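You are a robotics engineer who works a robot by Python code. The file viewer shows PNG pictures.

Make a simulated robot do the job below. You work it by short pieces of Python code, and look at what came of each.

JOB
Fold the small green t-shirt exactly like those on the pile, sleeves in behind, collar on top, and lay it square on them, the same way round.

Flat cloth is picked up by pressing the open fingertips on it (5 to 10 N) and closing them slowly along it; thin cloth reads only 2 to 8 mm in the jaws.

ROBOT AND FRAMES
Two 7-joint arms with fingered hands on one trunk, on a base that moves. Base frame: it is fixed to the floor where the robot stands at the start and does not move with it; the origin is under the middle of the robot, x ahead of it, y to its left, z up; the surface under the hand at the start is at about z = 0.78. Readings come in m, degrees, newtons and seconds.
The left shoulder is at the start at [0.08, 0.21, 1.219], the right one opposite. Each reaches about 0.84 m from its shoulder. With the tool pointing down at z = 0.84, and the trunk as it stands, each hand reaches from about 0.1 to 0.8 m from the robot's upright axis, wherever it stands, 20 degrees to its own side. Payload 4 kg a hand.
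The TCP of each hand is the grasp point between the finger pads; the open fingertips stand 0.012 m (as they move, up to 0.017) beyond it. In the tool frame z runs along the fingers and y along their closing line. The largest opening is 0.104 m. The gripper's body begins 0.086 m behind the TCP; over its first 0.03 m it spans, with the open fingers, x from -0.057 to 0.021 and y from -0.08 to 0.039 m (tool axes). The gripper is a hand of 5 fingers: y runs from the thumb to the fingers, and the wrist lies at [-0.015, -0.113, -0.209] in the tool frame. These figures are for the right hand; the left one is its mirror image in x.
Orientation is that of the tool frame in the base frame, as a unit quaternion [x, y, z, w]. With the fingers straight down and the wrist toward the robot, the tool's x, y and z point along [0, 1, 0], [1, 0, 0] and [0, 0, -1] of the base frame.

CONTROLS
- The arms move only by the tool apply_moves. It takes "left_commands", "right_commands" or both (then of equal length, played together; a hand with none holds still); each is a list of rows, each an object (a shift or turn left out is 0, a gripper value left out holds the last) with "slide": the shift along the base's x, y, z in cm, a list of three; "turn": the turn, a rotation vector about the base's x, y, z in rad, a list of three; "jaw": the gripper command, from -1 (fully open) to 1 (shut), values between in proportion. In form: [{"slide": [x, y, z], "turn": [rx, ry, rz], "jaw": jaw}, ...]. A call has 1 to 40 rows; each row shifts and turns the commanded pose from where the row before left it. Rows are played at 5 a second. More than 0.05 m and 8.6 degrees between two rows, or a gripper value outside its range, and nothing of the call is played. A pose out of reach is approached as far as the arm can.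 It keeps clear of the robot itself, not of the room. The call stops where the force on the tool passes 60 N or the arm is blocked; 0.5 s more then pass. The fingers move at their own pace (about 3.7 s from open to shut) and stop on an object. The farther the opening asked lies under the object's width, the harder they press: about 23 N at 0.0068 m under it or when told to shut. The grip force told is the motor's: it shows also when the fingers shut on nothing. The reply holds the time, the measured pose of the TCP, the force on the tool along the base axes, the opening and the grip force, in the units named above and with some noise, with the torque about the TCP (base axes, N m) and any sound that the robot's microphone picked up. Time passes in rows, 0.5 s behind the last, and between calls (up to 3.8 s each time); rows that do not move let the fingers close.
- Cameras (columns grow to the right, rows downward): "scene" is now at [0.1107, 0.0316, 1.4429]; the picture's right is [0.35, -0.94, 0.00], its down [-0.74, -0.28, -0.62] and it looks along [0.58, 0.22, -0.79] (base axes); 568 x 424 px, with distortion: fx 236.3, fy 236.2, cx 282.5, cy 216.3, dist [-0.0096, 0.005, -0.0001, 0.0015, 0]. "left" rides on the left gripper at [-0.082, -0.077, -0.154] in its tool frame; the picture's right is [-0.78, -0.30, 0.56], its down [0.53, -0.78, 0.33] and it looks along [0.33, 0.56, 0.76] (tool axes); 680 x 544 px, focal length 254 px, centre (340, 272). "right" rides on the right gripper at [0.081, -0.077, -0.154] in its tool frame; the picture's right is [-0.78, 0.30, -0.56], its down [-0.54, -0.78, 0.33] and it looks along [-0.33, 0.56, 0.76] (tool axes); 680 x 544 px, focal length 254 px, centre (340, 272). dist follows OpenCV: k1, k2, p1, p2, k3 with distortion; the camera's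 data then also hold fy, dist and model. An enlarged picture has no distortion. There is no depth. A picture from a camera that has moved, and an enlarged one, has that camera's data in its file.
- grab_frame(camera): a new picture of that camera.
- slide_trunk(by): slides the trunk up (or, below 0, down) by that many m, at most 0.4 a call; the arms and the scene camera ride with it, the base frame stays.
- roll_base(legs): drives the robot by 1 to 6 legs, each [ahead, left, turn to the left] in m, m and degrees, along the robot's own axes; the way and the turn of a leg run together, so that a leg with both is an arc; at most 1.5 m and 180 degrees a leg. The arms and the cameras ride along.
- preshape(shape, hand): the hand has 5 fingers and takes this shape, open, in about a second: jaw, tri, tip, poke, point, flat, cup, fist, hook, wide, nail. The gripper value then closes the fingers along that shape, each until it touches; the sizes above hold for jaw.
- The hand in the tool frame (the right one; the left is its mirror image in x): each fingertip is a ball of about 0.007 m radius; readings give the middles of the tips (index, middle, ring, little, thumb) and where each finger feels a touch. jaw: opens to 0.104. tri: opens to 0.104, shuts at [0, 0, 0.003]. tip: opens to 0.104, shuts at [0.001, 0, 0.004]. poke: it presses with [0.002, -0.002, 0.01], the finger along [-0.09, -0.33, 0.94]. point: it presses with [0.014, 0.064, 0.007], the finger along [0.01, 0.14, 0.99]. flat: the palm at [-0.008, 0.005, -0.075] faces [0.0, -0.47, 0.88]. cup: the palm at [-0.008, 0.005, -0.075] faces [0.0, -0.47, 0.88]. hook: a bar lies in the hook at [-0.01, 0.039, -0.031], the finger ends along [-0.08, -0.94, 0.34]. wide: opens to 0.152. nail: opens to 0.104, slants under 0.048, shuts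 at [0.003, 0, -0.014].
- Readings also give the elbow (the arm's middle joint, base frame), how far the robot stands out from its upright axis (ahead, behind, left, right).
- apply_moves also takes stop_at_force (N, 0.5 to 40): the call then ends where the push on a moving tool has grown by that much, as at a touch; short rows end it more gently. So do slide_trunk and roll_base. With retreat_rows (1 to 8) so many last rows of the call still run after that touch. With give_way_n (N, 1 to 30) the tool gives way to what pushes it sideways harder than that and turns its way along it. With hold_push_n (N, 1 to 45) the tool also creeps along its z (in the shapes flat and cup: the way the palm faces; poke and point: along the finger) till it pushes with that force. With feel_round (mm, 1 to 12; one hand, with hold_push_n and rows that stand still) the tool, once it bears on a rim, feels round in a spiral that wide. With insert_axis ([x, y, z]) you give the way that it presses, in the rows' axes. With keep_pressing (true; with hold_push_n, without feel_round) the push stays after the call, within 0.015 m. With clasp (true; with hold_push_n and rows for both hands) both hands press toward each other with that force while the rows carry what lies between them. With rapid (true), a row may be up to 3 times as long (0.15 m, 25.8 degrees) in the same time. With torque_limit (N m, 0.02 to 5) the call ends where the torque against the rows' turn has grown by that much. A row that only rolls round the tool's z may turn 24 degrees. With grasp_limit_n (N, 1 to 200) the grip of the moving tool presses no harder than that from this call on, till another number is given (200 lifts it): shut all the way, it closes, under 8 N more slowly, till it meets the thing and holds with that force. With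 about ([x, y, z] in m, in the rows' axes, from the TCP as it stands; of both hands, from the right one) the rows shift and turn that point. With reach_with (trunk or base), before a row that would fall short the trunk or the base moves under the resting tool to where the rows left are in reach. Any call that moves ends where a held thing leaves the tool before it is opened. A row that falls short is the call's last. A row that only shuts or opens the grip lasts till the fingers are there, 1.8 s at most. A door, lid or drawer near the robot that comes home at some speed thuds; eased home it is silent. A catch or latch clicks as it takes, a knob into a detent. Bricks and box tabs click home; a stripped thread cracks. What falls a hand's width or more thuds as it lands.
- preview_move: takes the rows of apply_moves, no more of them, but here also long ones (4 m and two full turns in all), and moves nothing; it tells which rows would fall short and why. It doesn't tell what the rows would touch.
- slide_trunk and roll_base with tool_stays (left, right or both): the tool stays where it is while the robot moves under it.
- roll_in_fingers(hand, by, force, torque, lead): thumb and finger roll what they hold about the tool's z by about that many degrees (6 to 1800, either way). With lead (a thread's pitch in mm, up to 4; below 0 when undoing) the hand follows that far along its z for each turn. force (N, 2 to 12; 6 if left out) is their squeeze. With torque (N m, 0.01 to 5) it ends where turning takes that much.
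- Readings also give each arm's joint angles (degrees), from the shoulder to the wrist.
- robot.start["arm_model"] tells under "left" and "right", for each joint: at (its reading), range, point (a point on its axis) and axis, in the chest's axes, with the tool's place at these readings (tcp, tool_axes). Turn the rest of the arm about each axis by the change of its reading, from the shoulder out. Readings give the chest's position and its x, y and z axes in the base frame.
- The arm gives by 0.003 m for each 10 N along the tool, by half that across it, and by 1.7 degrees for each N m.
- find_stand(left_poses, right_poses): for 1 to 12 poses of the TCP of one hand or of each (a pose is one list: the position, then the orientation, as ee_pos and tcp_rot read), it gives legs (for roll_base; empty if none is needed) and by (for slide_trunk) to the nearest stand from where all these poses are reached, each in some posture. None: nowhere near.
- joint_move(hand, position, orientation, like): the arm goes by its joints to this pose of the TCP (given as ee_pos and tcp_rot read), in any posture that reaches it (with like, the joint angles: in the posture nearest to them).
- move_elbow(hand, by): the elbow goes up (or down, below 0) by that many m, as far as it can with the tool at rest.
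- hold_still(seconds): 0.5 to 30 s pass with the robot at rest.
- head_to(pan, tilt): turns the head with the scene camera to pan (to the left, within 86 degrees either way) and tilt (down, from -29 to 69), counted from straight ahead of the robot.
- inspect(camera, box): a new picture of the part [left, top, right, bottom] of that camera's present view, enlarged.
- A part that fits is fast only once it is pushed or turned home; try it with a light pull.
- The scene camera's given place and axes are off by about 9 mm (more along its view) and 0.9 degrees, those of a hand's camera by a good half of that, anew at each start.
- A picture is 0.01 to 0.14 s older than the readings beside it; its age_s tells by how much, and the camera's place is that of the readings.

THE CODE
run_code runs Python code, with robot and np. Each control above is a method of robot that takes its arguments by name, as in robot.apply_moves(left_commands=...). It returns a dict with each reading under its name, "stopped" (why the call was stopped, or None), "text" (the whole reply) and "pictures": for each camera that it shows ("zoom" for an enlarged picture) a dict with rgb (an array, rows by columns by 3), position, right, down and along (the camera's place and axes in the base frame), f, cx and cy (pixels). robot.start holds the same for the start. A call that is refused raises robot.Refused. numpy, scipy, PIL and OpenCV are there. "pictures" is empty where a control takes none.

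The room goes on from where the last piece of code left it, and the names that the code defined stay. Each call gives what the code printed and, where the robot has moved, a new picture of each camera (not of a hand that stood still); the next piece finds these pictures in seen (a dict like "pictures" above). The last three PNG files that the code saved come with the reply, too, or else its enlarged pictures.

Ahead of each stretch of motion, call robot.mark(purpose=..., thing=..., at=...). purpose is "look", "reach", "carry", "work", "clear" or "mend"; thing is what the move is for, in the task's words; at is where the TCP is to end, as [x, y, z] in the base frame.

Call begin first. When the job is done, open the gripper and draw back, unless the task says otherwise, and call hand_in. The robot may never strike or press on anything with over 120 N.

Request:
begin()

```text
The code runs in /workdir/runs/start0.
t: 0.0
left_ee_pos: [0.3587, 0.3767, 1.0579]
left_tcp_rot: [0.707, 0.707, -0.001, -0.001]
left_contact_force: [0.0, 0.0, 0.0]
left_ft_torque: [0.0, 0.0, 0.0]
left_finger_gap: 0.1037
left_finger_force: 0.0
left_shape: jaw
left_fingertips: [[-0.0062, 0.0584, 0.0036], [0.0111, 0.0589, 0.005], [0.0278, 0.0606, 0.0], [0.043, 0.0572, -0.0189], [-0.0002, -0.0595, 0.0028]]
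left_joint angles: [77.3, 45.9, -33.2, 123.7, 56.6, -115.4, 1.0]
left_elbow: [0.114, 0.411, 0.998]
right_ee_pos: [0.5077, -0.0403, 1.096]
right_tcp_rot: [0.707, 0.707, -0.001, 0.0]
right_contact_force: [0.0, 0.0, 0.0]
right_ft_torque: [0.0, 0.0, 0.0]
right_finger_gap: 0.1037
right_finger_force: 0.1
right_shape: jaw
right_fingertips: [[0.007, 0.0581, 0.0029], [-0.0114, 0.0589, 0.0043], [-0.0286, 0.0588, -0.0002], [-0.0428, 0.0578, -0.0187], [0.0002, -0.0591, 0.0011]]
right_joint angles: [-62.3, 69.6, 48.8, 99.2, -57.8, -96.5, -16.2]
right_elbow: [0.195, 0.042, 1.102]
trunk travel left (down, up): [-0.594, 0.246]
robot x, y, heading: [0.0025, -0.0016, -0.1]
stands out: [0.58, 0.27, 0.49, 0.3]
chest position: [0.0024, 0.002, 1.2185]
chest axes: [[1.0, 0.0, -0.002], [0.0, 1.0, -0.0016], [0.002, 0.0016, 1.0]]
head pan, tilt: [20.6, 51.8]
at 0 s; pictures: scene, right, left
```

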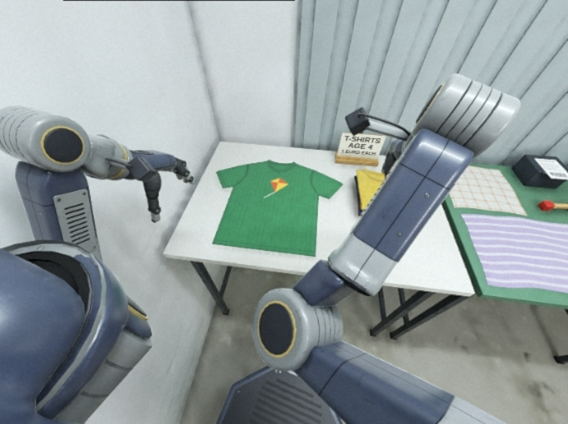

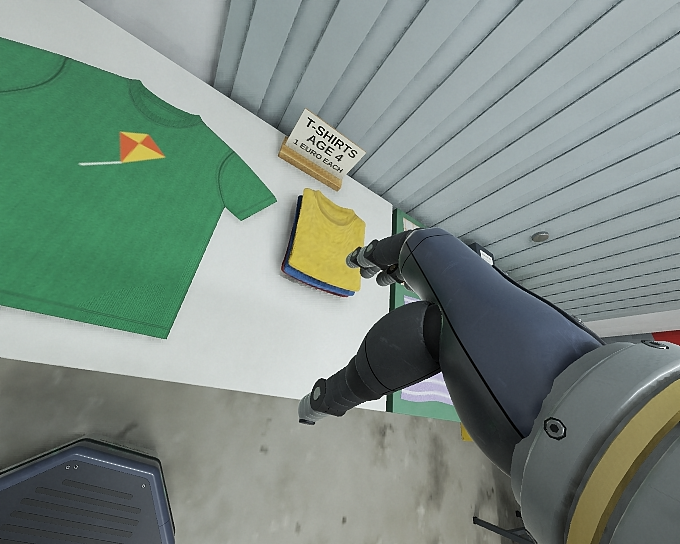

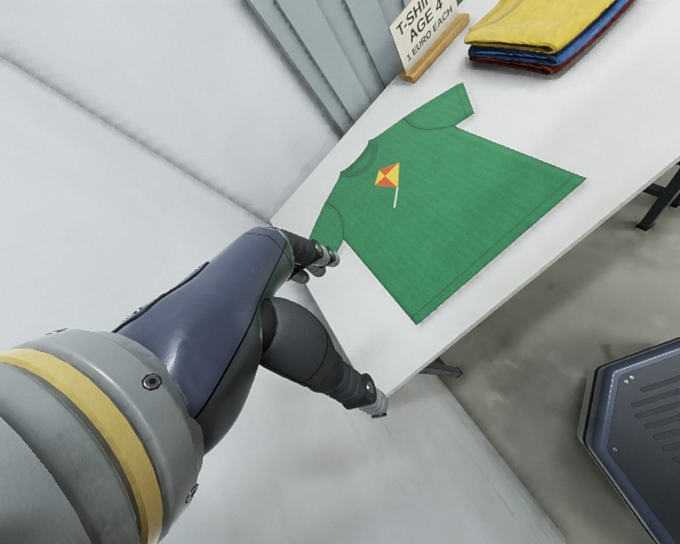

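```python
import json
from PIL import Image
print(robot.start.keys())
for k,v in robot.start['pictures'].items():
    print(k,{a:(b if a!='rgb' else b.shape) for a,b in v.items()})
print(json.dumps(robot.start['arm_model'],default=str))
r=robot.inspect(camera='right',box=[265,170,385,310]); Image.fromarray(r['pictures']['zoom']['rgb']).save('a.png'); zr=r['pictures']['zoom']
r=robot.inspect(camera='left',box=[450,0,650,100]); Image.fromarray(r['pictures']['zoom']['rgb']).save('b.png'); zl=r['pictures']['zoom']
r=robot.inspect(camera='scene',box=[195,130,395,280]); Image.fromarray(r['pictures']['zoom']['rgb']).save('c.png'); zs=r['pictures']['zoom']
print({a:(b if a!='rgb' else b.shape) for a,b in zs.items()})
```

```text
dict_keys(['stopped', 'text', 't', 'left_ee_pos', 'left_tcp_rot', 'left_contact_force', 'left_ft_torque', 'left_finger_gap', 'left_finger_force', 'left_shape', 'left_fingertips', 'left_joint angles', 'left_elbow', 'right_ee_pos', 'right_tcp_rot', 'right_contact_force', 'right_ft_torque', 'right_finger_gap', 'right_finger_force', 'right_shape', 'right_fingertips', 'right_joint angles', 'right_elbow', 'trunk travel left (down, up)', 'robot x, y, heading', 'stands out', 'chest position', 'chest axes', 'head pan, tilt', 'pictures', 'arm_model'])
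scene {'position': array([0.1107, 0.0316, 1.4429]), 'right': array([ 3.513e-01, -9.363e-01,  8.000e-04]), 'down': array([-0.7374, -0.2772, -0.6159]), 'along': array([ 0.5769,  0.2158, -0.7878]), 'f': 236.3, 'cx': 282.5, 'cy': 216.3, 'fy': 236.2, 'dist': array([-0.0096,  0.005 , -0.0001,  0.0015,  0.    ]), 'model': 'radial', 'age_s': 0.024, 'rgb': (424, 568, 3)}
right {'position': array([0.43  , 0.0412, 1.2501]), 'right': array([ 0.2963, -0.7751,  0.5581]), 'down': array([-0.778 , -0.5348, -0.3298]), 'along': array([ 0.5541, -0.3364, -0.7615]), 'f': 254.2, 'cx': 340.0, 'cy': 272.0, 'age_s': 0.024, 'rgb': (544, 680, 3)}
left {'position': array([0.2812, 0.2947, 1.2112]), 'right': array([-0.2976, -0.7764, -0.5557]), 'down': array([-0.7771,  0.535 , -0.3314]), 'along': array([ 0.5546,  0.3332, -0.7625]), 'f': 254.2, 'cx': 340.0, 'cy': 272.0, 'age_s': 0.034, 'rgb': (544, 680, 3)}
{"left": {"at": [77.34, 45.87, -33.23, 123.73, 56.6, -115.36, 0.99], "range": [[-107.0, 107.0], [-66.0, 124.0], [-147.0, 147.0], [2.0, 147.0], [-164.0, 164.0], [-115.0, 115.0], [-172.0, 172.0]], "point": [[0.0774, 0.2079, 0.0706], [0.0776, 0.208, 0.0006], [0.0919, 0.2712, -0.0619], [0.112, 0.4095, -0.2199], [0.1463, 0.3912, -0.1299], [0.2405, 0.3876, 0.051], [0.2828, 0.3878, -0.0048]], "axis": [[-0.002, -0.0016, 1.0], [0.9757, -0.2191, 0.0016], [-0.1587, -0.7014, 0.6948], [0.7333, -0.555, -0.3928], [-0.4617, 0.0176, -0.8868], [-0.013, -0.9998, -0.013], [-0.6038, -0.0025, 0.7972]], "slides": [false, false, false, false, false, false, false], "tcp": [0.3545, 0.3733, -0.158], "tool_axes": [[-0.0008, 1.0, 0.0026], [1.0, 0.0008, 0.0024], [0.0024, 0.0026, -1.0]]}, "right": {"at": [-62.34, 69.57, 48.76, 99.23, -57.83, -96.54, -16.2], "range": [[-107.0, 107.0], [-66.0, 124.0], [-147.0, 147.0], [2.0, 147.0],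 [-164.0, 164.0], [-115.0, 115.0], [-172.0, 172.0]], "point": [[0.0775, -0.2121, 0.0699], [0.0776, -0.212, -0.0001], [0.1168, -0.1372, -0.0313], [0.1929, 0.0401, -0.1165], [0.2482, -0.0024, -0.0477], [0.3893, -0.0591, 0.0883], [0.4316, -0.059, 0.0325]], "axis": [[0.002, 0.0016, -1.0], [0.8857, -0.4643, 0.001], [0.4357, 0.8305, -0.3469], [0.4634, -0.5374, -0.7046], [0.6917, -0.2776, 0.6667], [-0.2221, -0.9602, -0.1694], [0.6039, 0.0009, -0.7971]], "slides": [false, false, false, false, false, false, false], "tcp": [0.5033, -0.0439, -0.1206], "tool_axes": [[-0.0003, 1.0, 0.0009], [1.0, 0.0003, 0.0026], [0.0026, 0.0009, -1.0]]}}
{'position': array([0.1107, 0.0316, 1.4429]), 'right': array([ 3.513e-01, -9.363e-01,  8.000e-04]), 'down': array([-0.7374, -0.2772, -0.6159]), 'along': array([ 0.5769,  0.2158, -0.7878]), 'f': 661.3, 'cx': 249.4, 'cy': 242.2, 'age_s': 0.024, 'rgb': (421, 568, 3)}
at 0 s; pictures: a.png, b.png, c.png
```

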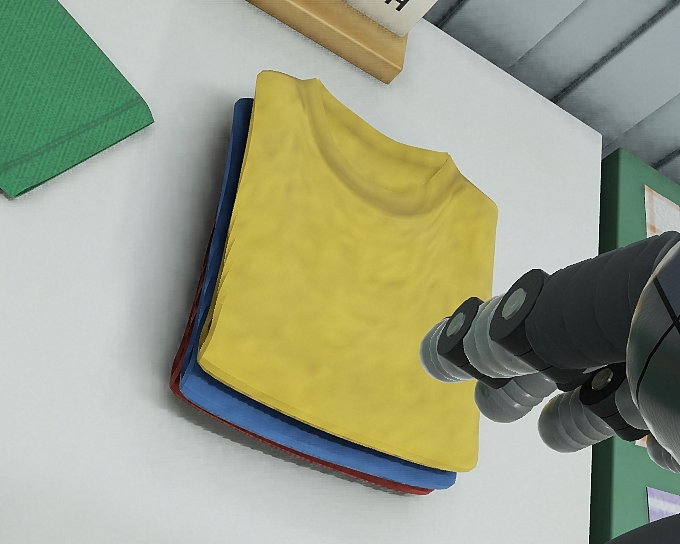

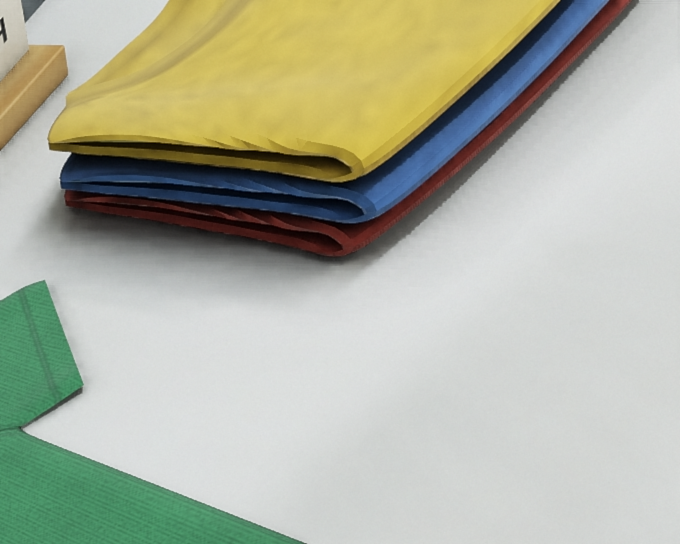

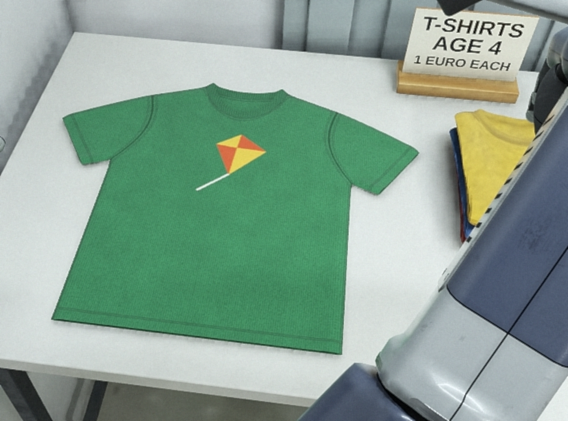

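```python
import cv2
def proj(c,P):
    P=np.asarray(P,float); d=P-c['position']
    x=d@c['right']; y=d@c['down']; z=d@c['along']
    z=np.where(z<1e-3,1e-3,z)
    x=x/z;y=y/z
    if 'dist' in c and c.get('dist') is not None:
        k1,k2,p1,p2,k3=c['dist']; r2=x*x+y*y
        f=1+k1*r2+k2*r2*r2+k3*r2**3
        x,y=x*f+2*p1*x*y+p2*(r2+2*x*x), y*f+p1*(r2+2*y*y)+2*p2*x*y
    return np.stack([c['cx']+c['f']*x,c['cy']+c.get('fy',c['f'])*y],-1)
def ray(c,uv):
    x=(uv[0]-c['cx'])/c['f']; y=(uv[1]-c['cy'])/c.get('fy',c['f'])
    if c.get('dist') is not None:
        K=np.eye(3); p=cv2.undistortPoints(np.array([[[x,y]]],float),K,np.array(c['dist'],float))[0,0]; x,y=p
    d=c['along']+x*c['right']+y*c['down']; return d/np.linalg.norm(d)
def onz(c,uv,z):
    d=ray(c,uv); return c['position']+d*(z-c['position'][2])/d[2]
def tri(*obs):
    A=np.zeros((3,3));b=np.zeros(3)
    for c,uv in obs:
        d=ray(c,uv);M=np.eye(3)-np.outer(d,d);A+=M;b+=M@c['position']
    P=np.linalg.solve(A,b)
    return P,[float(np.linalg.norm(np.cross(P-c['position'],ray(c,uv)))) for c,uv in obs]
def top(c,z=0.78,xr=(0.25,0.95),yr=(-0.45,0.65),s=1000,grid=True):
    xs=xr[1]-np.arange(int((xr[1]-xr[0])*s))/s; ys=yr[1]-np.arange(int((yr[1]-yr[0])*s))/s
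    X,Y=np.meshgrid(xs,ys,indexing='ij')
    uv=proj(c,np.stack([X,Y,np.full_like(X,z)],-1)).astype(np.float32)
    im=cv2.remap(np.ascontiguousarray(c['rgb']),uv[...,0],uv[...,1],cv2.INTER_CUBIC)
    if grid:
        ov=im.copy()
        for x in np.arange(np.ceil(xr[0]*20-1e-6)/20,xr[1],0.05):
            r=int(round((xr[1]-x)*s)); cv2.line(ov,(0,r),(im.shape[1],r),(255,0,255),1)
        for y in np.arange(np.ceil(yr[0]*20-1e-6)/20,yr[1],0.05):
            q=int(round((yr[1]-y)*s)); cv2.line(ov,(q,0),(q,im.shape[0]),(255,0,255),1)
        im=cv2.addWeighted(im,0.75,ov,0.25,0)
        for x in np.arange(np.ceil(xr[0]*20-1e-6)/20,xr[1],0.05):
            r=int(round((xr[1]-x)*s)); cv2.putText(im,'%.2f'%x,(0,r),0,0.35,(255,0,0),1)
        for y in np.arange(np.ceil(yr[0]*20-1e-6)/20,yr[1],0.05):
            q=int(round((yr[1]-y)*s)); cv2.putText(im,'%.2f'%y,(q-12,10),0,0.35,(255,0,0),1)
    return im
def save(im,n): Image.fromarray(im).save(n)
P0=robot.start['pictures']
save(top(zs),'a.png'); save(top(P0['right']),'b.png'); save(top(P0['left']),'c.png')
```

```text
at 0 s; pictures: a.png, b.png, c.png
```

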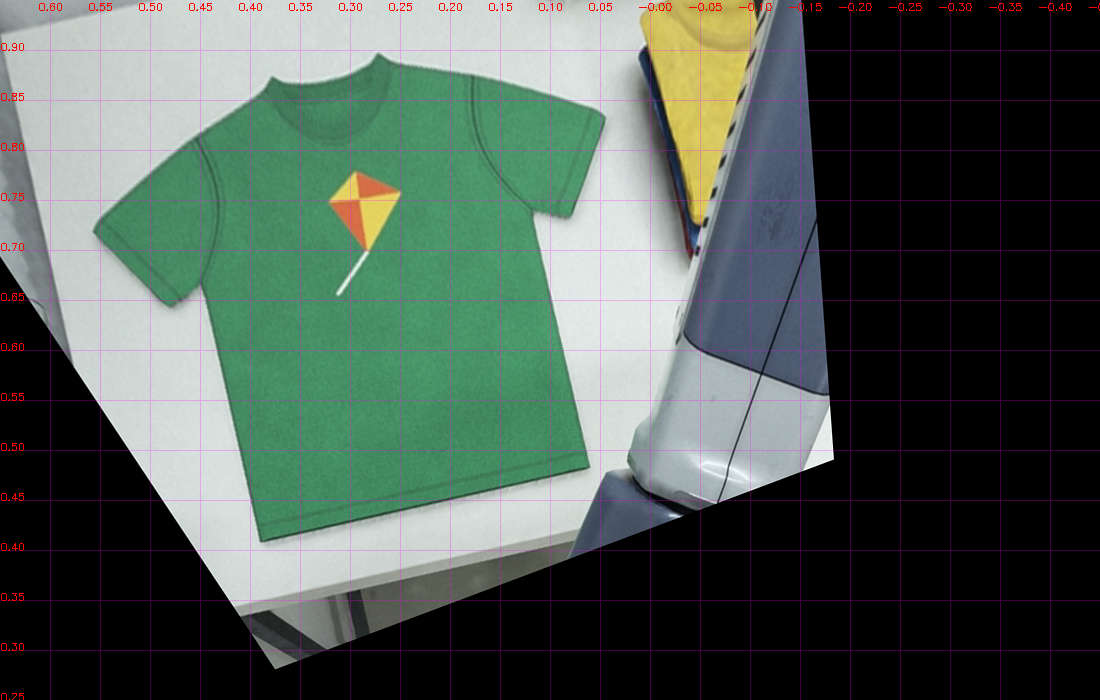

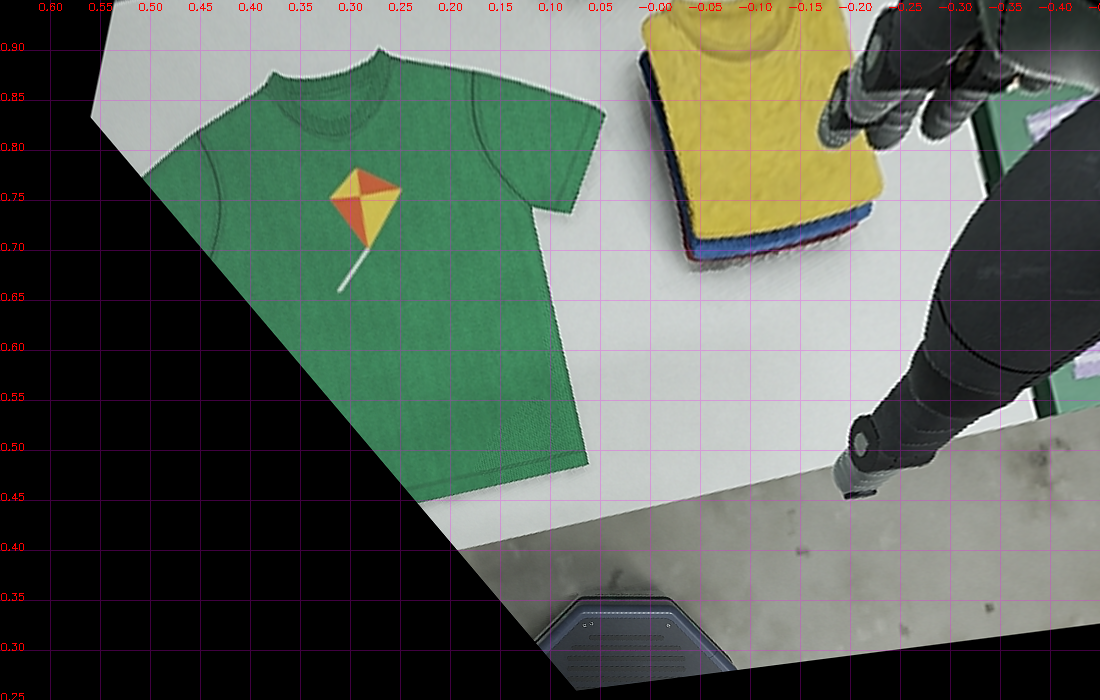

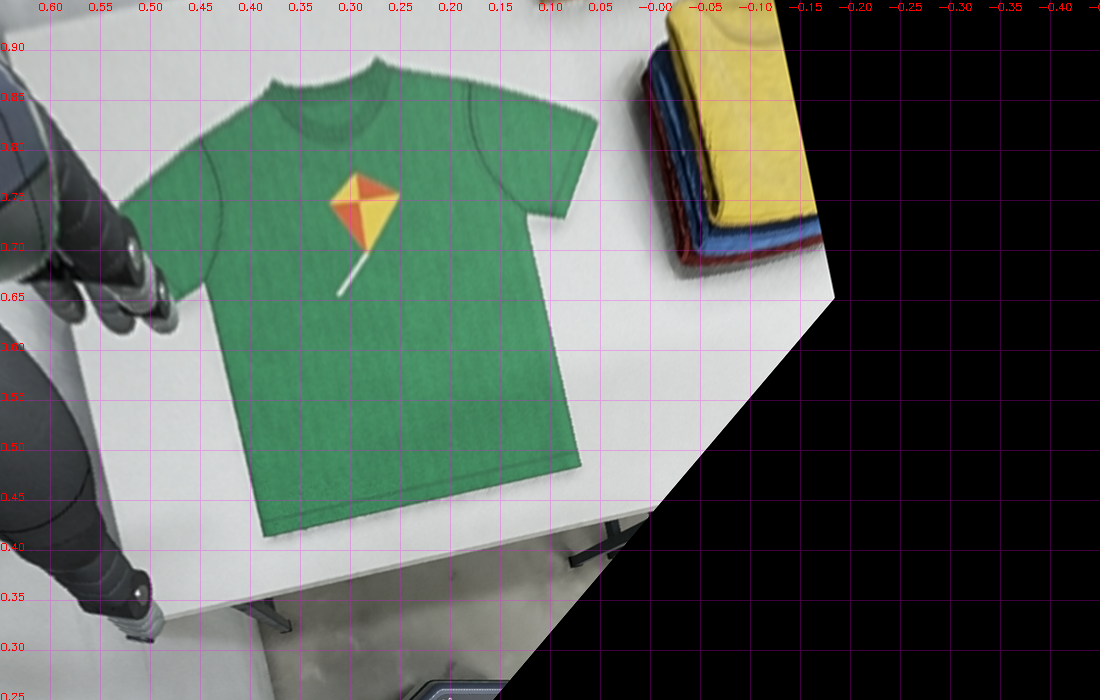

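```python
def zoom(cam,box,n=None):
    r=robot.inspect(camera=cam,box=box); z=r['pictures']['zoom']
    if n: save(z['rgb'],n)
    return z
z1=zoom('left',[385,255,500,345],'a.png')
z2=zoom('right',[185,140,300,230],'b.png')
z3=zoom('left',[320,120,430,210],'c.png')
```

```text
at 0 s; pictures: a.png, b.png, c.png
```

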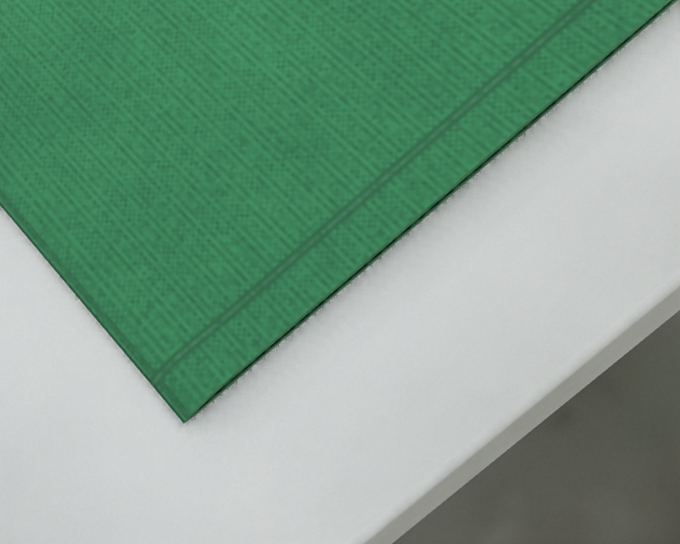

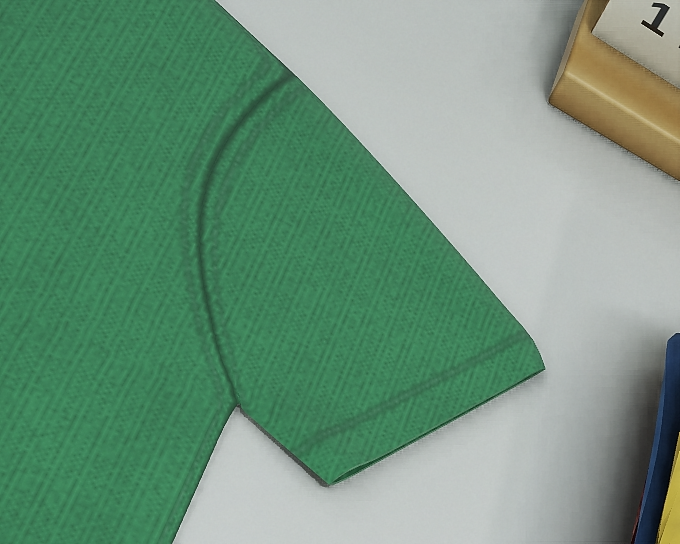

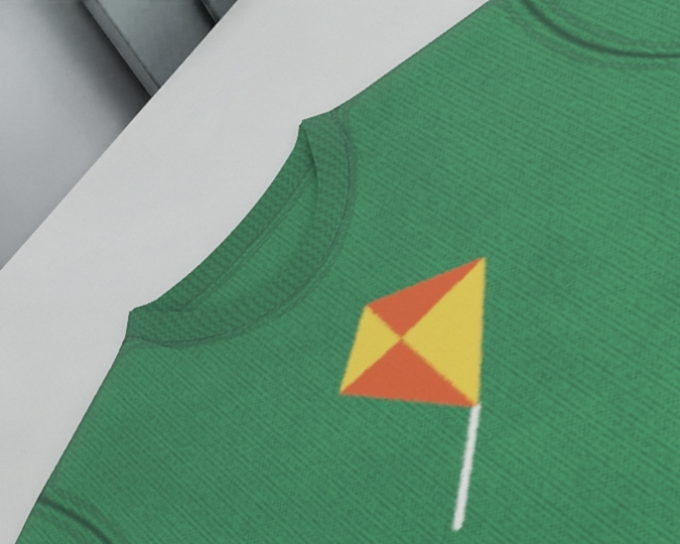

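```python
zl2=zoom('left',[440,0,640,110],'a.png')
zr2=zoom('right',[265,170,385,310],'b.png')
full=robot.grab_frame(camera='scene')['pictures']['scene']
save(cv2.resize(full['rgb'],None,fx=2,fy=2,interpolation=cv2.INTER_CUBIC),'c.png')
```

```text
at 0 s; pictures: a.png, b.png, c.png
```

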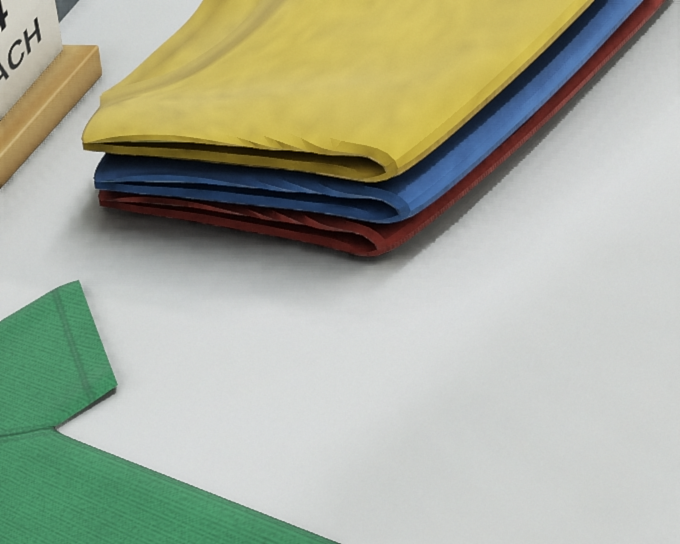

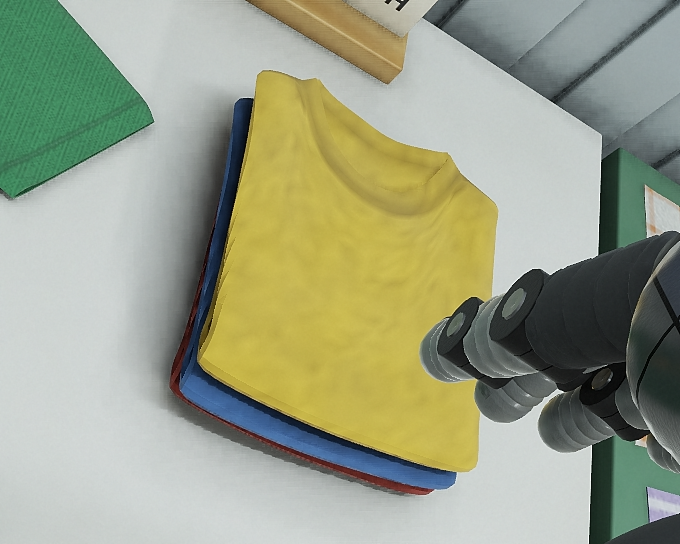

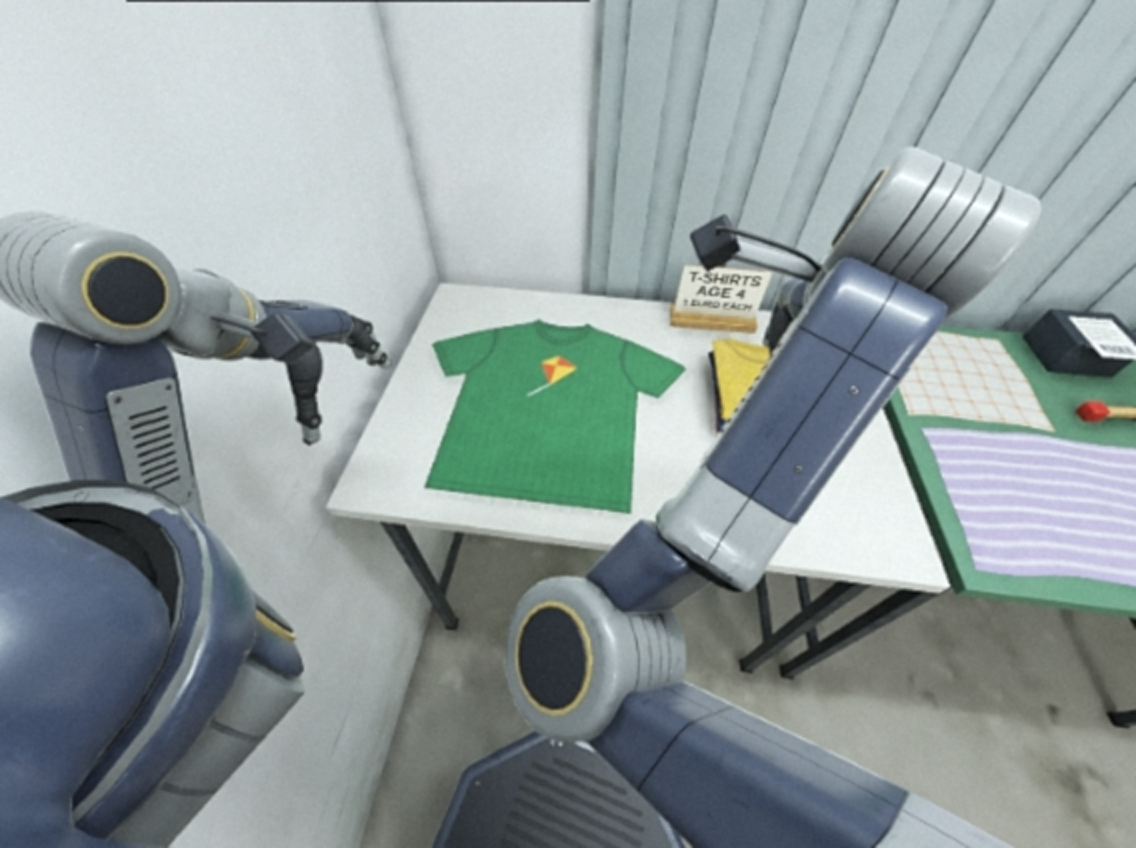

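```python
np.set_printoptions(precision=4,suppress=True,linewidth=160)
print('sleeve low corner',tri((zl2,(117,388)),(z2,(329,485))))
print('sleeve tip',tri((zl2,(78,281)),(z2,(544,369))))
print('armpit',tri((zl2,(56,428)),(z2,(238,405))))
print('yellow far left',tri((zl2,(83,143)),(zr2,(259,73))))
print('yellow near left',tri((zl2,(396,168)),(zr2,(198,360))))
print('red near left',tri((zl2,(383,250)),(zr2,(171,390))))
A=np.radians(12.6); U=np.array([np.cos(A),np.sin(A),0]); V=np.array([-np.sin(A),np.cos(A),0]); Z=np.array([0,0,1.])
def uv(P): P=np.asarray(P); return np.array([P@U,P@V,P[2]])
def B(u,v,z): return u*U+v*V+z*Z
for n,p in dict(tFL=(441,283),tNL=(328,508),tNR=(949,587)).items(): print(n,uv(onz(full,np.array(p)/2,0.78)))
for n,p in dict(wallfloor1=(360,840),wallfloor2=(420,640),legfoot=(452,628),legR=(748,670)).items(): print(n,uv(onz(full,np.array(p)/2,0.0)))
print('corner',tri((full,(441/2,283/2)),(P0['left'],(271,221))))
for n,p in dict(hemL=(52,319),hemR=(342,354),pitL=(109,160),pitR=(352,186),slLlow=(81,165),slLtip=(63,118),slRlow=(378,195),slRtip=(419,152),shL=(153,96),shR=(335,112),nL=(213,83),nR=(283,90)).items(): print(n,uv(onz(zs,p,0.781)))
for n,p in dict(FL=(259,73),NL=(198,360),NR=(476,470),FR=(498,208),cL=(317,79),cR=(448,153)).items(): print(n,uv(onz(zr2,p,0.825)))
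print('sign',[uv(onz(zs,p,0.78)) for p in [(396,93),(517,103)]])
```

```text
sleeve low corner (array([0.7447, 0.0798, 0.7646]), [0.001139559568290009, 0.0011395595682899629])
sleeve tip (array([0.8481, 0.0431, 0.7633]), [0.0013214390807135892, 0.0013214390807136176])
armpit (array([0.7491, 0.1177, 0.7665]), [0.002079061897510251, 0.0020790618975100096])
yellow far left (array([0.8815, 0.0096, 0.8166]), [0.0019682680240473197, 0.001968268024047294])
yellow near left (array([ 0.6937, -0.0396,  0.8143]), [0.000362257935847923, 0.00036225793584765317])
red near left (array([ 0.6984, -0.0424,  0.7669]), [0.0012411267607996736, 0.0012411267607996394])
tFL [1.0336 0.4321 0.78  ]
tNL [0.4253 0.4299 0.78  ]
tNR [ 0.4281 -0.5003  0.78  ]
wallfloor1 [-0.0242  0.4684  0.    ]
wallfloor2 [0.4196 0.4722 0.    ]
legfoot [0.4651 0.3898 0.    ]
legR [ 0.4711 -0.4588  0.    ]
corner (array([0.9092, 0.6422, 0.7814]), [0.0028515037209157603, 0.0028515037209155794])
hemL [0.4831 0.2898 0.781 ]
hemR [ 0.4842 -0.0471  0.781 ]
pitL [0.7454 0.2939 0.781 ]
pitR [ 0.7431 -0.0469  0.781 ]
slLlow [0.7304 0.33   0.781 ]
slLtip [0.8213 0.3852 0.781 ]
slRlow [ 0.7315 -0.0823  0.781 ]
slRtip [ 0.8224 -0.1385  0.781 ]
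shL [0.8891 0.264  0.781 ]
shR [ 0.8912 -0.015   0.781 ]
nL [0.9328 0.1781 0.781 ]
nR [0.9312 0.0678 0.781 ]
FL [ 0.8566 -0.1802  0.825 ]
NL [ 0.6628 -0.1865  0.825 ]
NR [ 0.6643 -0.3629  0.825 ]
FR [ 0.8565 -0.3613  0.825 ]
cL [ 0.8764 -0.2163  0.825 ]
cR [ 0.8779 -0.3168  0.825 ]
sign [array([ 0.9497, -0.1058,  0.78  ]), array([ 0.9517, -0.2885,  0.78  ])]
at 0 s; pictures: none, as the robot has not moved
```

```python
from scipy.spatial.transform import Rotation as Rot
R0=np.array([[0,1,0],[1,0,0],[0,0,-1.]]).T
def Rt(yaw=0,pitch=0,roll=0):
    # table axes: yaw about z (deg, left +), pitch + = fingers point ahead, roll + = fingers point left
    return Rot.from_euler('z',12.6+yaw,degrees=True)*Rot.from_euler('y',-pitch,degrees=True)*Rot.from_euler('x',roll,degrees=True)*Rot.from_matrix(R0)
def pose(u,v,z,**k): return list(B(u,v,z))+list(Rt(**k).as_quat())
c=0.09
print(robot.find_stand(left_poses=[pose(.505,.27,.79),pose(.5,.25,1.24),pose(.89,c+.148,.79)],right_poses=[pose(.505,-.025,.79),pose(.5,-.045,1.24),pose(.89,c-.148,.79)]))
print(robot.find_stand(left_poses=[pose(.585,c+.245,.79),pose(.585,c-.06,.8)],right_poses=[pose(.87,c+.15,.79,yaw=45),pose(.87,c+.03,.8,yaw=45)]))
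r=robot.preview_move(left_commands=[{'slide':[7,0,-25],'turn':[0,0,.22]}],right_commands=[{'slide':[0,12,-28],'turn':[0,0,.22]}]); print(r)
```

```text
{'stopped': None, 'text': 'legs: None\nby: None', 'legs': None, 'by': None, 'pictures': {}}
{'stopped': None, 'text': 'legs: [[0.375, 0.15, 0.0], [0.0, 0.0, 15.0]]\nby: 0.0', 'legs': [[0.375, 0.15, 0.0], [0.0, 0.0, 15.0]], 'by': 0.0, 'pictures': {}}
{'stopped': None, 'text': 'every row is in reach\nleft fingertips at the last pose, as now bent (base frame): [[0.485, 0.382, 0.806], [0.483, 0.399, 0.805], [0.48, 0.416, 0.809], [0.474, 0.43, 0.828], [0.37, 0.363, 0.807]]\nright fingertips at the last pose, as now bent (base frame): [[0.562, 0.097, 0.814], [0.566, 0.081, 0.813], [0.57, 0.064, 0.817], [0.571, 0.049, 0.836], [0.449, 0.066, 0.815]]', 'every row is in reach': '', 'left fingertips at the last pose, as now bent (base frame)': [[0.485, 0.382, 0.806], [0.483, 0.399, 0.805], [0.48, 0.416, 0.809], [0.474, 0.43, 0.828], [0.37, 0.363, 0.807]], 'right fingertips at the last pose, as now bent (base frame)': [[0.562, 0.097, 0.814], [0.566, 0.081, 0.813], [0.57, 0.064, 0.817], [0.571, 0.049, 0.836], [0.449, 0.066, 0.815]], 'pictures': {}}
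at 0 s; pictures: scene
```

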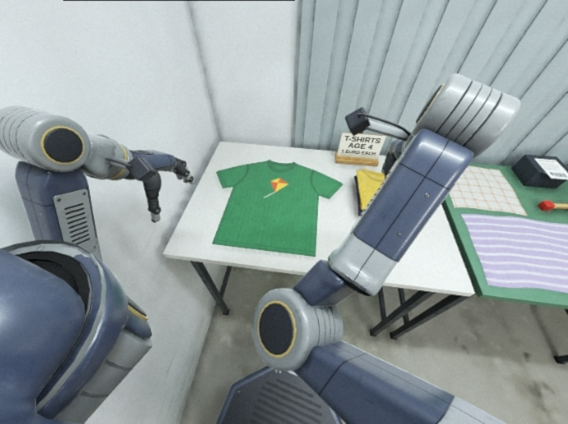

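```python
from scipy.optimize import least_squares
AM=robot.start['arm_model']
def rod(a,t):
    K=np.array([[0,-a[2],a[1]],[a[2],0,-a[0]],[-a[1],a[0],0]]); return np.eye(3)+np.sin(t)*K+(1-np.cos(t))*K@K
MD={h:dict(at=np.array(AM[h]['at']),P=np.array(AM[h]['point']),A=np.array([np.array(a)/np.linalg.norm(a) for a in AM[h]['axis']]),tcp=np.array(AM[h]['tcp']),T=np.array(AM[h]['tool_axes']).T,rg=np.array(AM[h]['range'])) for h in('left','right')}
def fk(h,q):
    m=MD[h];R=np.eye(3);t=np.zeros(3);pts=[];ax=[]
    for i in range(7):
        pts.append(R@m['P'][i]+t);ax.append(R@m['A'][i])
        Ri=rod(m['A'][i],np.radians(q[i]-m['at'][i])); ti=m['P'][i]-Ri@m['P'][i]
        t=R@ti+t;R=R@Ri
    return R@m['tcp']+t,R@m['T'],np.array(pts),np.array(ax)
def ik(h,p,R,q0,it=60,w0=0.0):
    q=np.array(q0,float);rg=MD[h]['rg']
    for k in range(it):
        t,T,pts,ax=fk(h,q)
        e=np.r_[p-t,0.3*Rot.from_matrix(R@T.T).as_rotvec()]
        if np.linalg.norm(e)<2e-4: break
        J=np.vstack([np.cross(ax,t-pts).T,0.3*ax.T])
        free=np.ones(7,bool)
        for _ in range(3):
            Jf=J*free; dq=Jf.T@np.linalg.solve(Jf@Jf.T+1e-4*np.eye(6),e)
            bad=((q<=rg[:,0]+1e-6)&(dq<0))|((q>=rg[:,1]-1e-6)&(dq>0))
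            if not bad.any(): break
            free&=~bad
        dq=np.degrees(dq); dq*=min(1,15/max(np.abs(dq).max(),1e-9))
        q=np.clip(q+dq,rg[:,0],rg[:,1])
    return q,np.linalg.norm(e)
def chest(st):  # st=(u,v,heading vs table,z)
    return B(st[0],st[1],st[3]),Rot.from_euler('z',12.6+st[2],degrees=True).as_matrix()
rng=np.random.default_rng(0)
def allik(h,st,p,R,n=25):
    cp,cR=chest(st);out=[]
    for i in range(n):
        q0=np.clip(MD[h]['at']+rng.normal(size=7)*40,MD[h]['rg'][:,0],MD[h]['rg'][:,1])
        q,e=ik(h,cR.T@(B(*p)-cp),cR.T@R.as_matrix(),q0)
        if e<1e-3:
            pts=fk(h,q)[2]; out.append((q,uv(cR@pts[3]+cp),uv(cR@pts[5]+cp)))
    return out
def show(h,st,p,**k):
    o=allik(h,st,p,Rt(**k))
    if not o: print(h,st,p,k,'NONE');return
    o=[x for x in o if x[0][5]<0] or o
    E=np.array([x[1] for x in o]); print(h,st,p,k,len(o),'elbow v %.2f..%.2f z %.2f..%.2f'%(E[:,1].min(),E[:,1].max(),E[:,2].min(),E[:,2].max()),'q4 %.0f'%o[0][0][3],'q6 %.0f..%.0f'%(min(x[0][5] for x in o),max(x[0][5] for x in o)))
for st in [(0.1,0.03,0,1.219),(0.18,0.03,0,1.219)]:
    show('left',st,(.5,.27,.79)); show('right',st,(.5,-.025,.79))
    for pt in (45,70,90): show('left',st,(.52,.25,1.25),pitch=pt)
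    for pt in (0,20,40): show('left',st,(.89,.24,.8),pitch=pt)
```

```text
left (0.1, 0.03, 0, 1.219) (0.5, 0.27, 0.79) {} 25 elbow v 0.01..0.48 z 0.93..1.06 q4 111 q6 -66..-52
right (0.1, 0.03, 0, 1.219) (0.5, -0.025, 0.79) {} 25 elbow v -0.24..0.11 z 0.92..1.17 q4 105 q6 -74..-29
left (0.1, 0.03, 0, 1.219) (0.52, 0.25, 1.25) {'pitch': 45} 23 elbow v 0.35..0.54 z 1.05..1.21 q4 143 q6 -115..-76
left (0.1, 0.03, 0, 1.219) (0.52, 0.25, 1.25) {'pitch': 70} NONE
left (0.1, 0.03, 0, 1.219) (0.52, 0.25, 1.25) {'pitch': 90} 23 elbow v 0.02..0.54 z 0.93..1.19 q4 142 q6 -76..-9
left (0.1, 0.03, 0, 1.219) (0.89, 0.24, 0.8) {'pitch': 0} NONE
left (0.1, 0.03, 0, 1.219) (0.89, 0.24, 0.8) {'pitch': 20} 22 elbow v 0.26..0.29 z 1.05..1.10 q4 9 q6 -11..-6
left (0.1, 0.03, 0, 1.219) (0.89, 0.24, 0.8) {'pitch': 40} 5 elbow v 0.20..0.29 z 1.02..1.07 q4 11 q6 -24..-18
left (0.18, 0.03, 0, 1.219) (0.5, 0.27, 0.79) {} 25 elbow v 0.01..0.52 z 0.97..1.13 q4 121 q6 -68..-48
right (0.18, 0.03, 0, 1.219) (0.5, -0.025, 0.79) {} 25 elbow v -0.32..0.10 z 0.94..1.16 q4 114 q6 -82..-28
left (0.18, 0.03, 0, 1.219) (0.52, 0.25, 1.25) {'pitch': 45} NONE
left (0.18, 0.03, 0, 1.219) (0.52, 0.25, 1.25) {'pitch': 70} NONE
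left (0.18, 0.03, 0, 1.219) (0.52, 0.25, 1.25) {'pitch': 90} NONE
left (0.18, 0.03, 0, 1.219) (0.89, 0.24, 0.8) {'pitch': 0} 24 elbow v 0.28..0.36 z 1.02..1.13 q4 35 q6 -48..-32
left (0.18, 0.03, 0, 1.219) (0.89, 0.24, 0.8) {'pitch': 20} 23 elbow v 0.24..0.39 z 0.96..1.15 q4 51 q6 -29..-23
left (0.18, 0.03, 0, 1.219) (0.89, 0.24, 0.8) {'pitch': 40} 1 elbow v 0.29..0.29 z 0.95..0.95 q4 49 q6 -6..-6
at 0 s; pictures: none, as the robot has not moved
```

```python
S=dict(robot.start)
def upd(r,pr=True):
    for k,v in r.items():
        if k!='pictures': S[k]=v
    if pr: rep(r)
    return r
def rep(r=None):
    if r is not None and r.get('stopped'): print('STOPPED:',r['stopped'])
    for h in('left','right'):
        R=Rot.from_euler('z',-12.6,degrees=True)*Rot.from_quat(S[h+'_tcp_rot'])*Rot.from_matrix(R0).inv()
        y,p,ro=R.as_euler('ZYX',degrees=True)
        print(h,'uvz',uv(S[h+'_ee_pos']),'ypr %.1f %.1f %.1f'%(y,-p,ro),'F',uv(S[h+'_contact_force']).round(1),'gap',S[h+'_finger_gap'],'grip',S[h+'_finger_force'],'elbow',uv(S[h+'_elbow']).round(3),'q',S[h+'_joint angles'])
    b=S['robot x, y, heading']; print('t',S['t'],'base',uv([b[0],b[1],0])[:2],'hd %.1f'%(b[2]-12.6),'chest z',S['chest position'][2],'out',S['stands out'])
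def leg_to(u,v,hd):
    b=S['robot x, y, heading']; d=B(u,v,0)[:2]-np.array(b[:2]); t=hd+12.6-b[2]; m=np.radians(b[2]+t/2)
    k=1 if abs(t)<1e-6 else (np.radians(t)/2)/np.sin(np.radians(t)/2)
    return [float(k*(d[0]*np.cos(m)+d[1]*np.sin(m))),float(k*(-d[0]*np.sin(m)+d[1]*np.cos(m))),float(t)]
robot.mark(purpose='reach',thing='green t-shirt, hem corners',at=B(.515,.265,.80).tolist())
l=leg_to(0.0,-0.08,10); print(l)
r=upd(robot.roll_base(legs=[l])); 
r=robot.head_to(pan=0,tilt=52); upd(r,False); print(r['text'])
```

```text
[-0.0002567131795860629, -0.07843277760167897, 22.700000000000003]
left uvz [0.2883 0.3527 1.0579] ypr 9.6 -0.1 -0.1 F [-0.8  2.5  3.2] gap 0.1037 grip 0.0 elbow [0.042 0.346 0.998] q [77.3, 45.9, -33.2, 123.7, 56.6, -115.4, 1.0]
right uvz [ 0.5048 -0.0335  1.0962] ypr 9.6 -0.1 -0.2 F [-1.3  2.8 -1.5] gap 0.1037 grip 0.1 elbow [ 0.183 -0.004  1.102] q [-62.3, 69.6, 48.7, 99.2, -57.9, -96.6, -16.2]
t 2.0 base [-0.005  -0.0744] hd 9.6 chest z 1.2186 out [0.58, 0.27, 0.49, 0.3]
t: 3.3
left_ee_pos: [0.2041, 0.4077, 1.0577]
left_tcp_rot: [0.557, 0.831, -0.001, 0.0]
left_contact_force: [-1.1, 1.4, 3.4]
left_ft_torque: [-0.22, 0.03, -0.19]
left_finger_gap: 0.1037
left_finger_force: 0.0
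left_shape: jaw
left_fingertips: [[-0.0062, 0.0584, 0.0036], [0.0111, 0.0589, 0.005], [0.0278, 0.0606, 0.0], [0.043, 0.0572, -0.0189], [-0.0002, -0.0595, 0.0028]]
left_joint angles: [77.3, 45.9, -33.2, 123.6, 56.6, -115.4, 1.0]
left_elbow: [-0.035, 0.347, 0.998]
right_ee_pos: [0.4998, 0.0779, 1.0962]
right_tcp_rot: [0.558, 0.83, -0.002, 0.001]
right_contact_force: [-1.2, 2.2, 0.1]
right_ft_torque: [-0.24, -0.12, -0.29]
right_finger_gap: 0.1037
right_finger_force: 0.0
right_shape: jaw
right_fingertips: [[0.007, 0.0581, 0.0029], [-0.0114, 0.0589, 0.0043], [-0.0286, 0.0588, -0.0002], [-0.0428, 0.0578, -0.0187], [0.0002, -0.0591, 0.0011]]
right_joint angles: [-62.3, 69.6, 48.7, 99.1, -57.9, -96.6, -16.2]
right_elbow: [0.1799, 0.036, 1.102]
trunk travel left (down, up): [-0.594, 0.246]
robot x, y, heading: [0.0114, -0.0738, 22.2]
stands out: [0.58, 0.27, 0.49, 0.3]
chest position: [0.016, -0.0741, 1.2185]
chest axes: [[0.9257, 0.3783, -0.002], [-0.3783, 0.9257, -0.0016], [0.0012, 0.0022, 1.0]]
head pan, tilt: [0.1, 52.1]
at 3 s; pictures: scene, right, left
```

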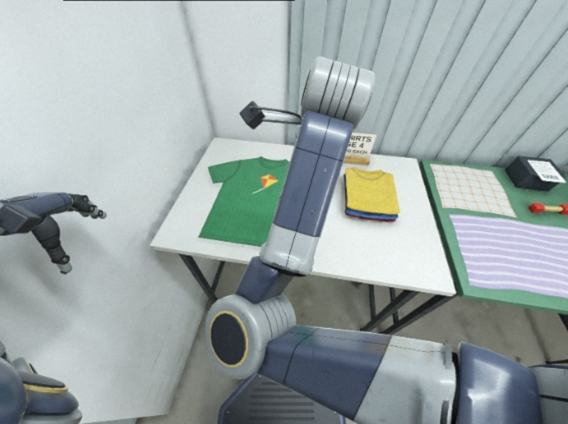

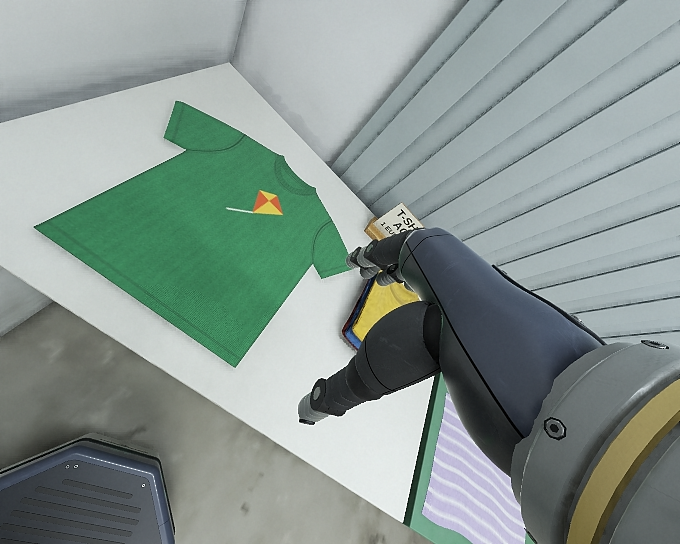

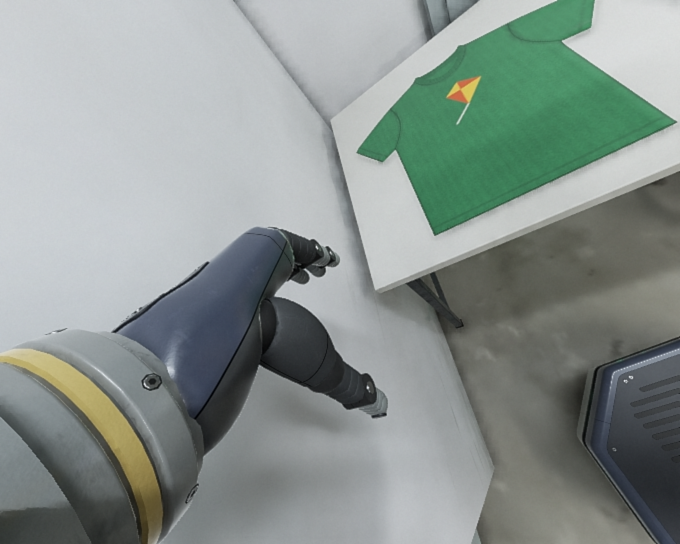

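```python
def topT(c,z=0.78,ur=(0.38,1.05),vr=(-0.45,0.45),s=1000,step=0.05,marks=()):
    us=ur[1]-np.arange(int((ur[1]-ur[0])*s))/s; vs=vr[1]-np.arange(int((vr[1]-vr[0])*s))/s
    Uu,Vv=np.meshgrid(us,vs,indexing='ij')
    P=Uu[...,None]*U+Vv[...,None]*V+z*Z
    p=proj(c,P).astype(np.float32)
    im=cv2.remap(np.ascontiguousarray(c['rgb']),p[...,0],p[...,1],cv2.INTER_CUBIC); ov=im.copy()
    gu=np.arange(np.ceil(ur[0]/step-1e-6)*step,ur[1],step); gv=np.arange(np.ceil(vr[0]/step-1e-6)*step,vr[1],step)
    for x in gu: r=int(round((ur[1]-x)*s)); cv2.line(ov,(0,r),(im.shape[1],r),(255,0,255),1)
    for y in gv: q=int(round((vr[1]-y)*s)); cv2.line(ov,(q,0),(q,im.shape[0]),(255,0,255),1)
    im=cv2.addWeighted(im,0.78,ov,0.22,0)
    for x in gu: r=int(round((ur[1]-x)*s)); cv2.putText(im,'%.2f'%x,(0,r+4),0,0.38,(255,0,0),1)
    for y in gv: q=int(round((vr[1]-y)*s)); cv2.putText(im,'%.2f'%y,(q-14,10),0,0.38,(255,0,0),1)
    for m in marks: cv2.circle(im,(int((vr[1]-m[1])*s),int((ur[1]-m[0])*s)),4,(255,0,0),1)
    return im
P1={k:dict(v) for k,v in seen.items()}
zp=zoom('scene',[325,150,420,235],'a.png')
zL=zoom('left',[410,190,470,250],'b.png')
zR=zoom('right',[10,180,270,390],'c.png')
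```

```text
at 3 s; pictures: a.png, b.png, c.png
```

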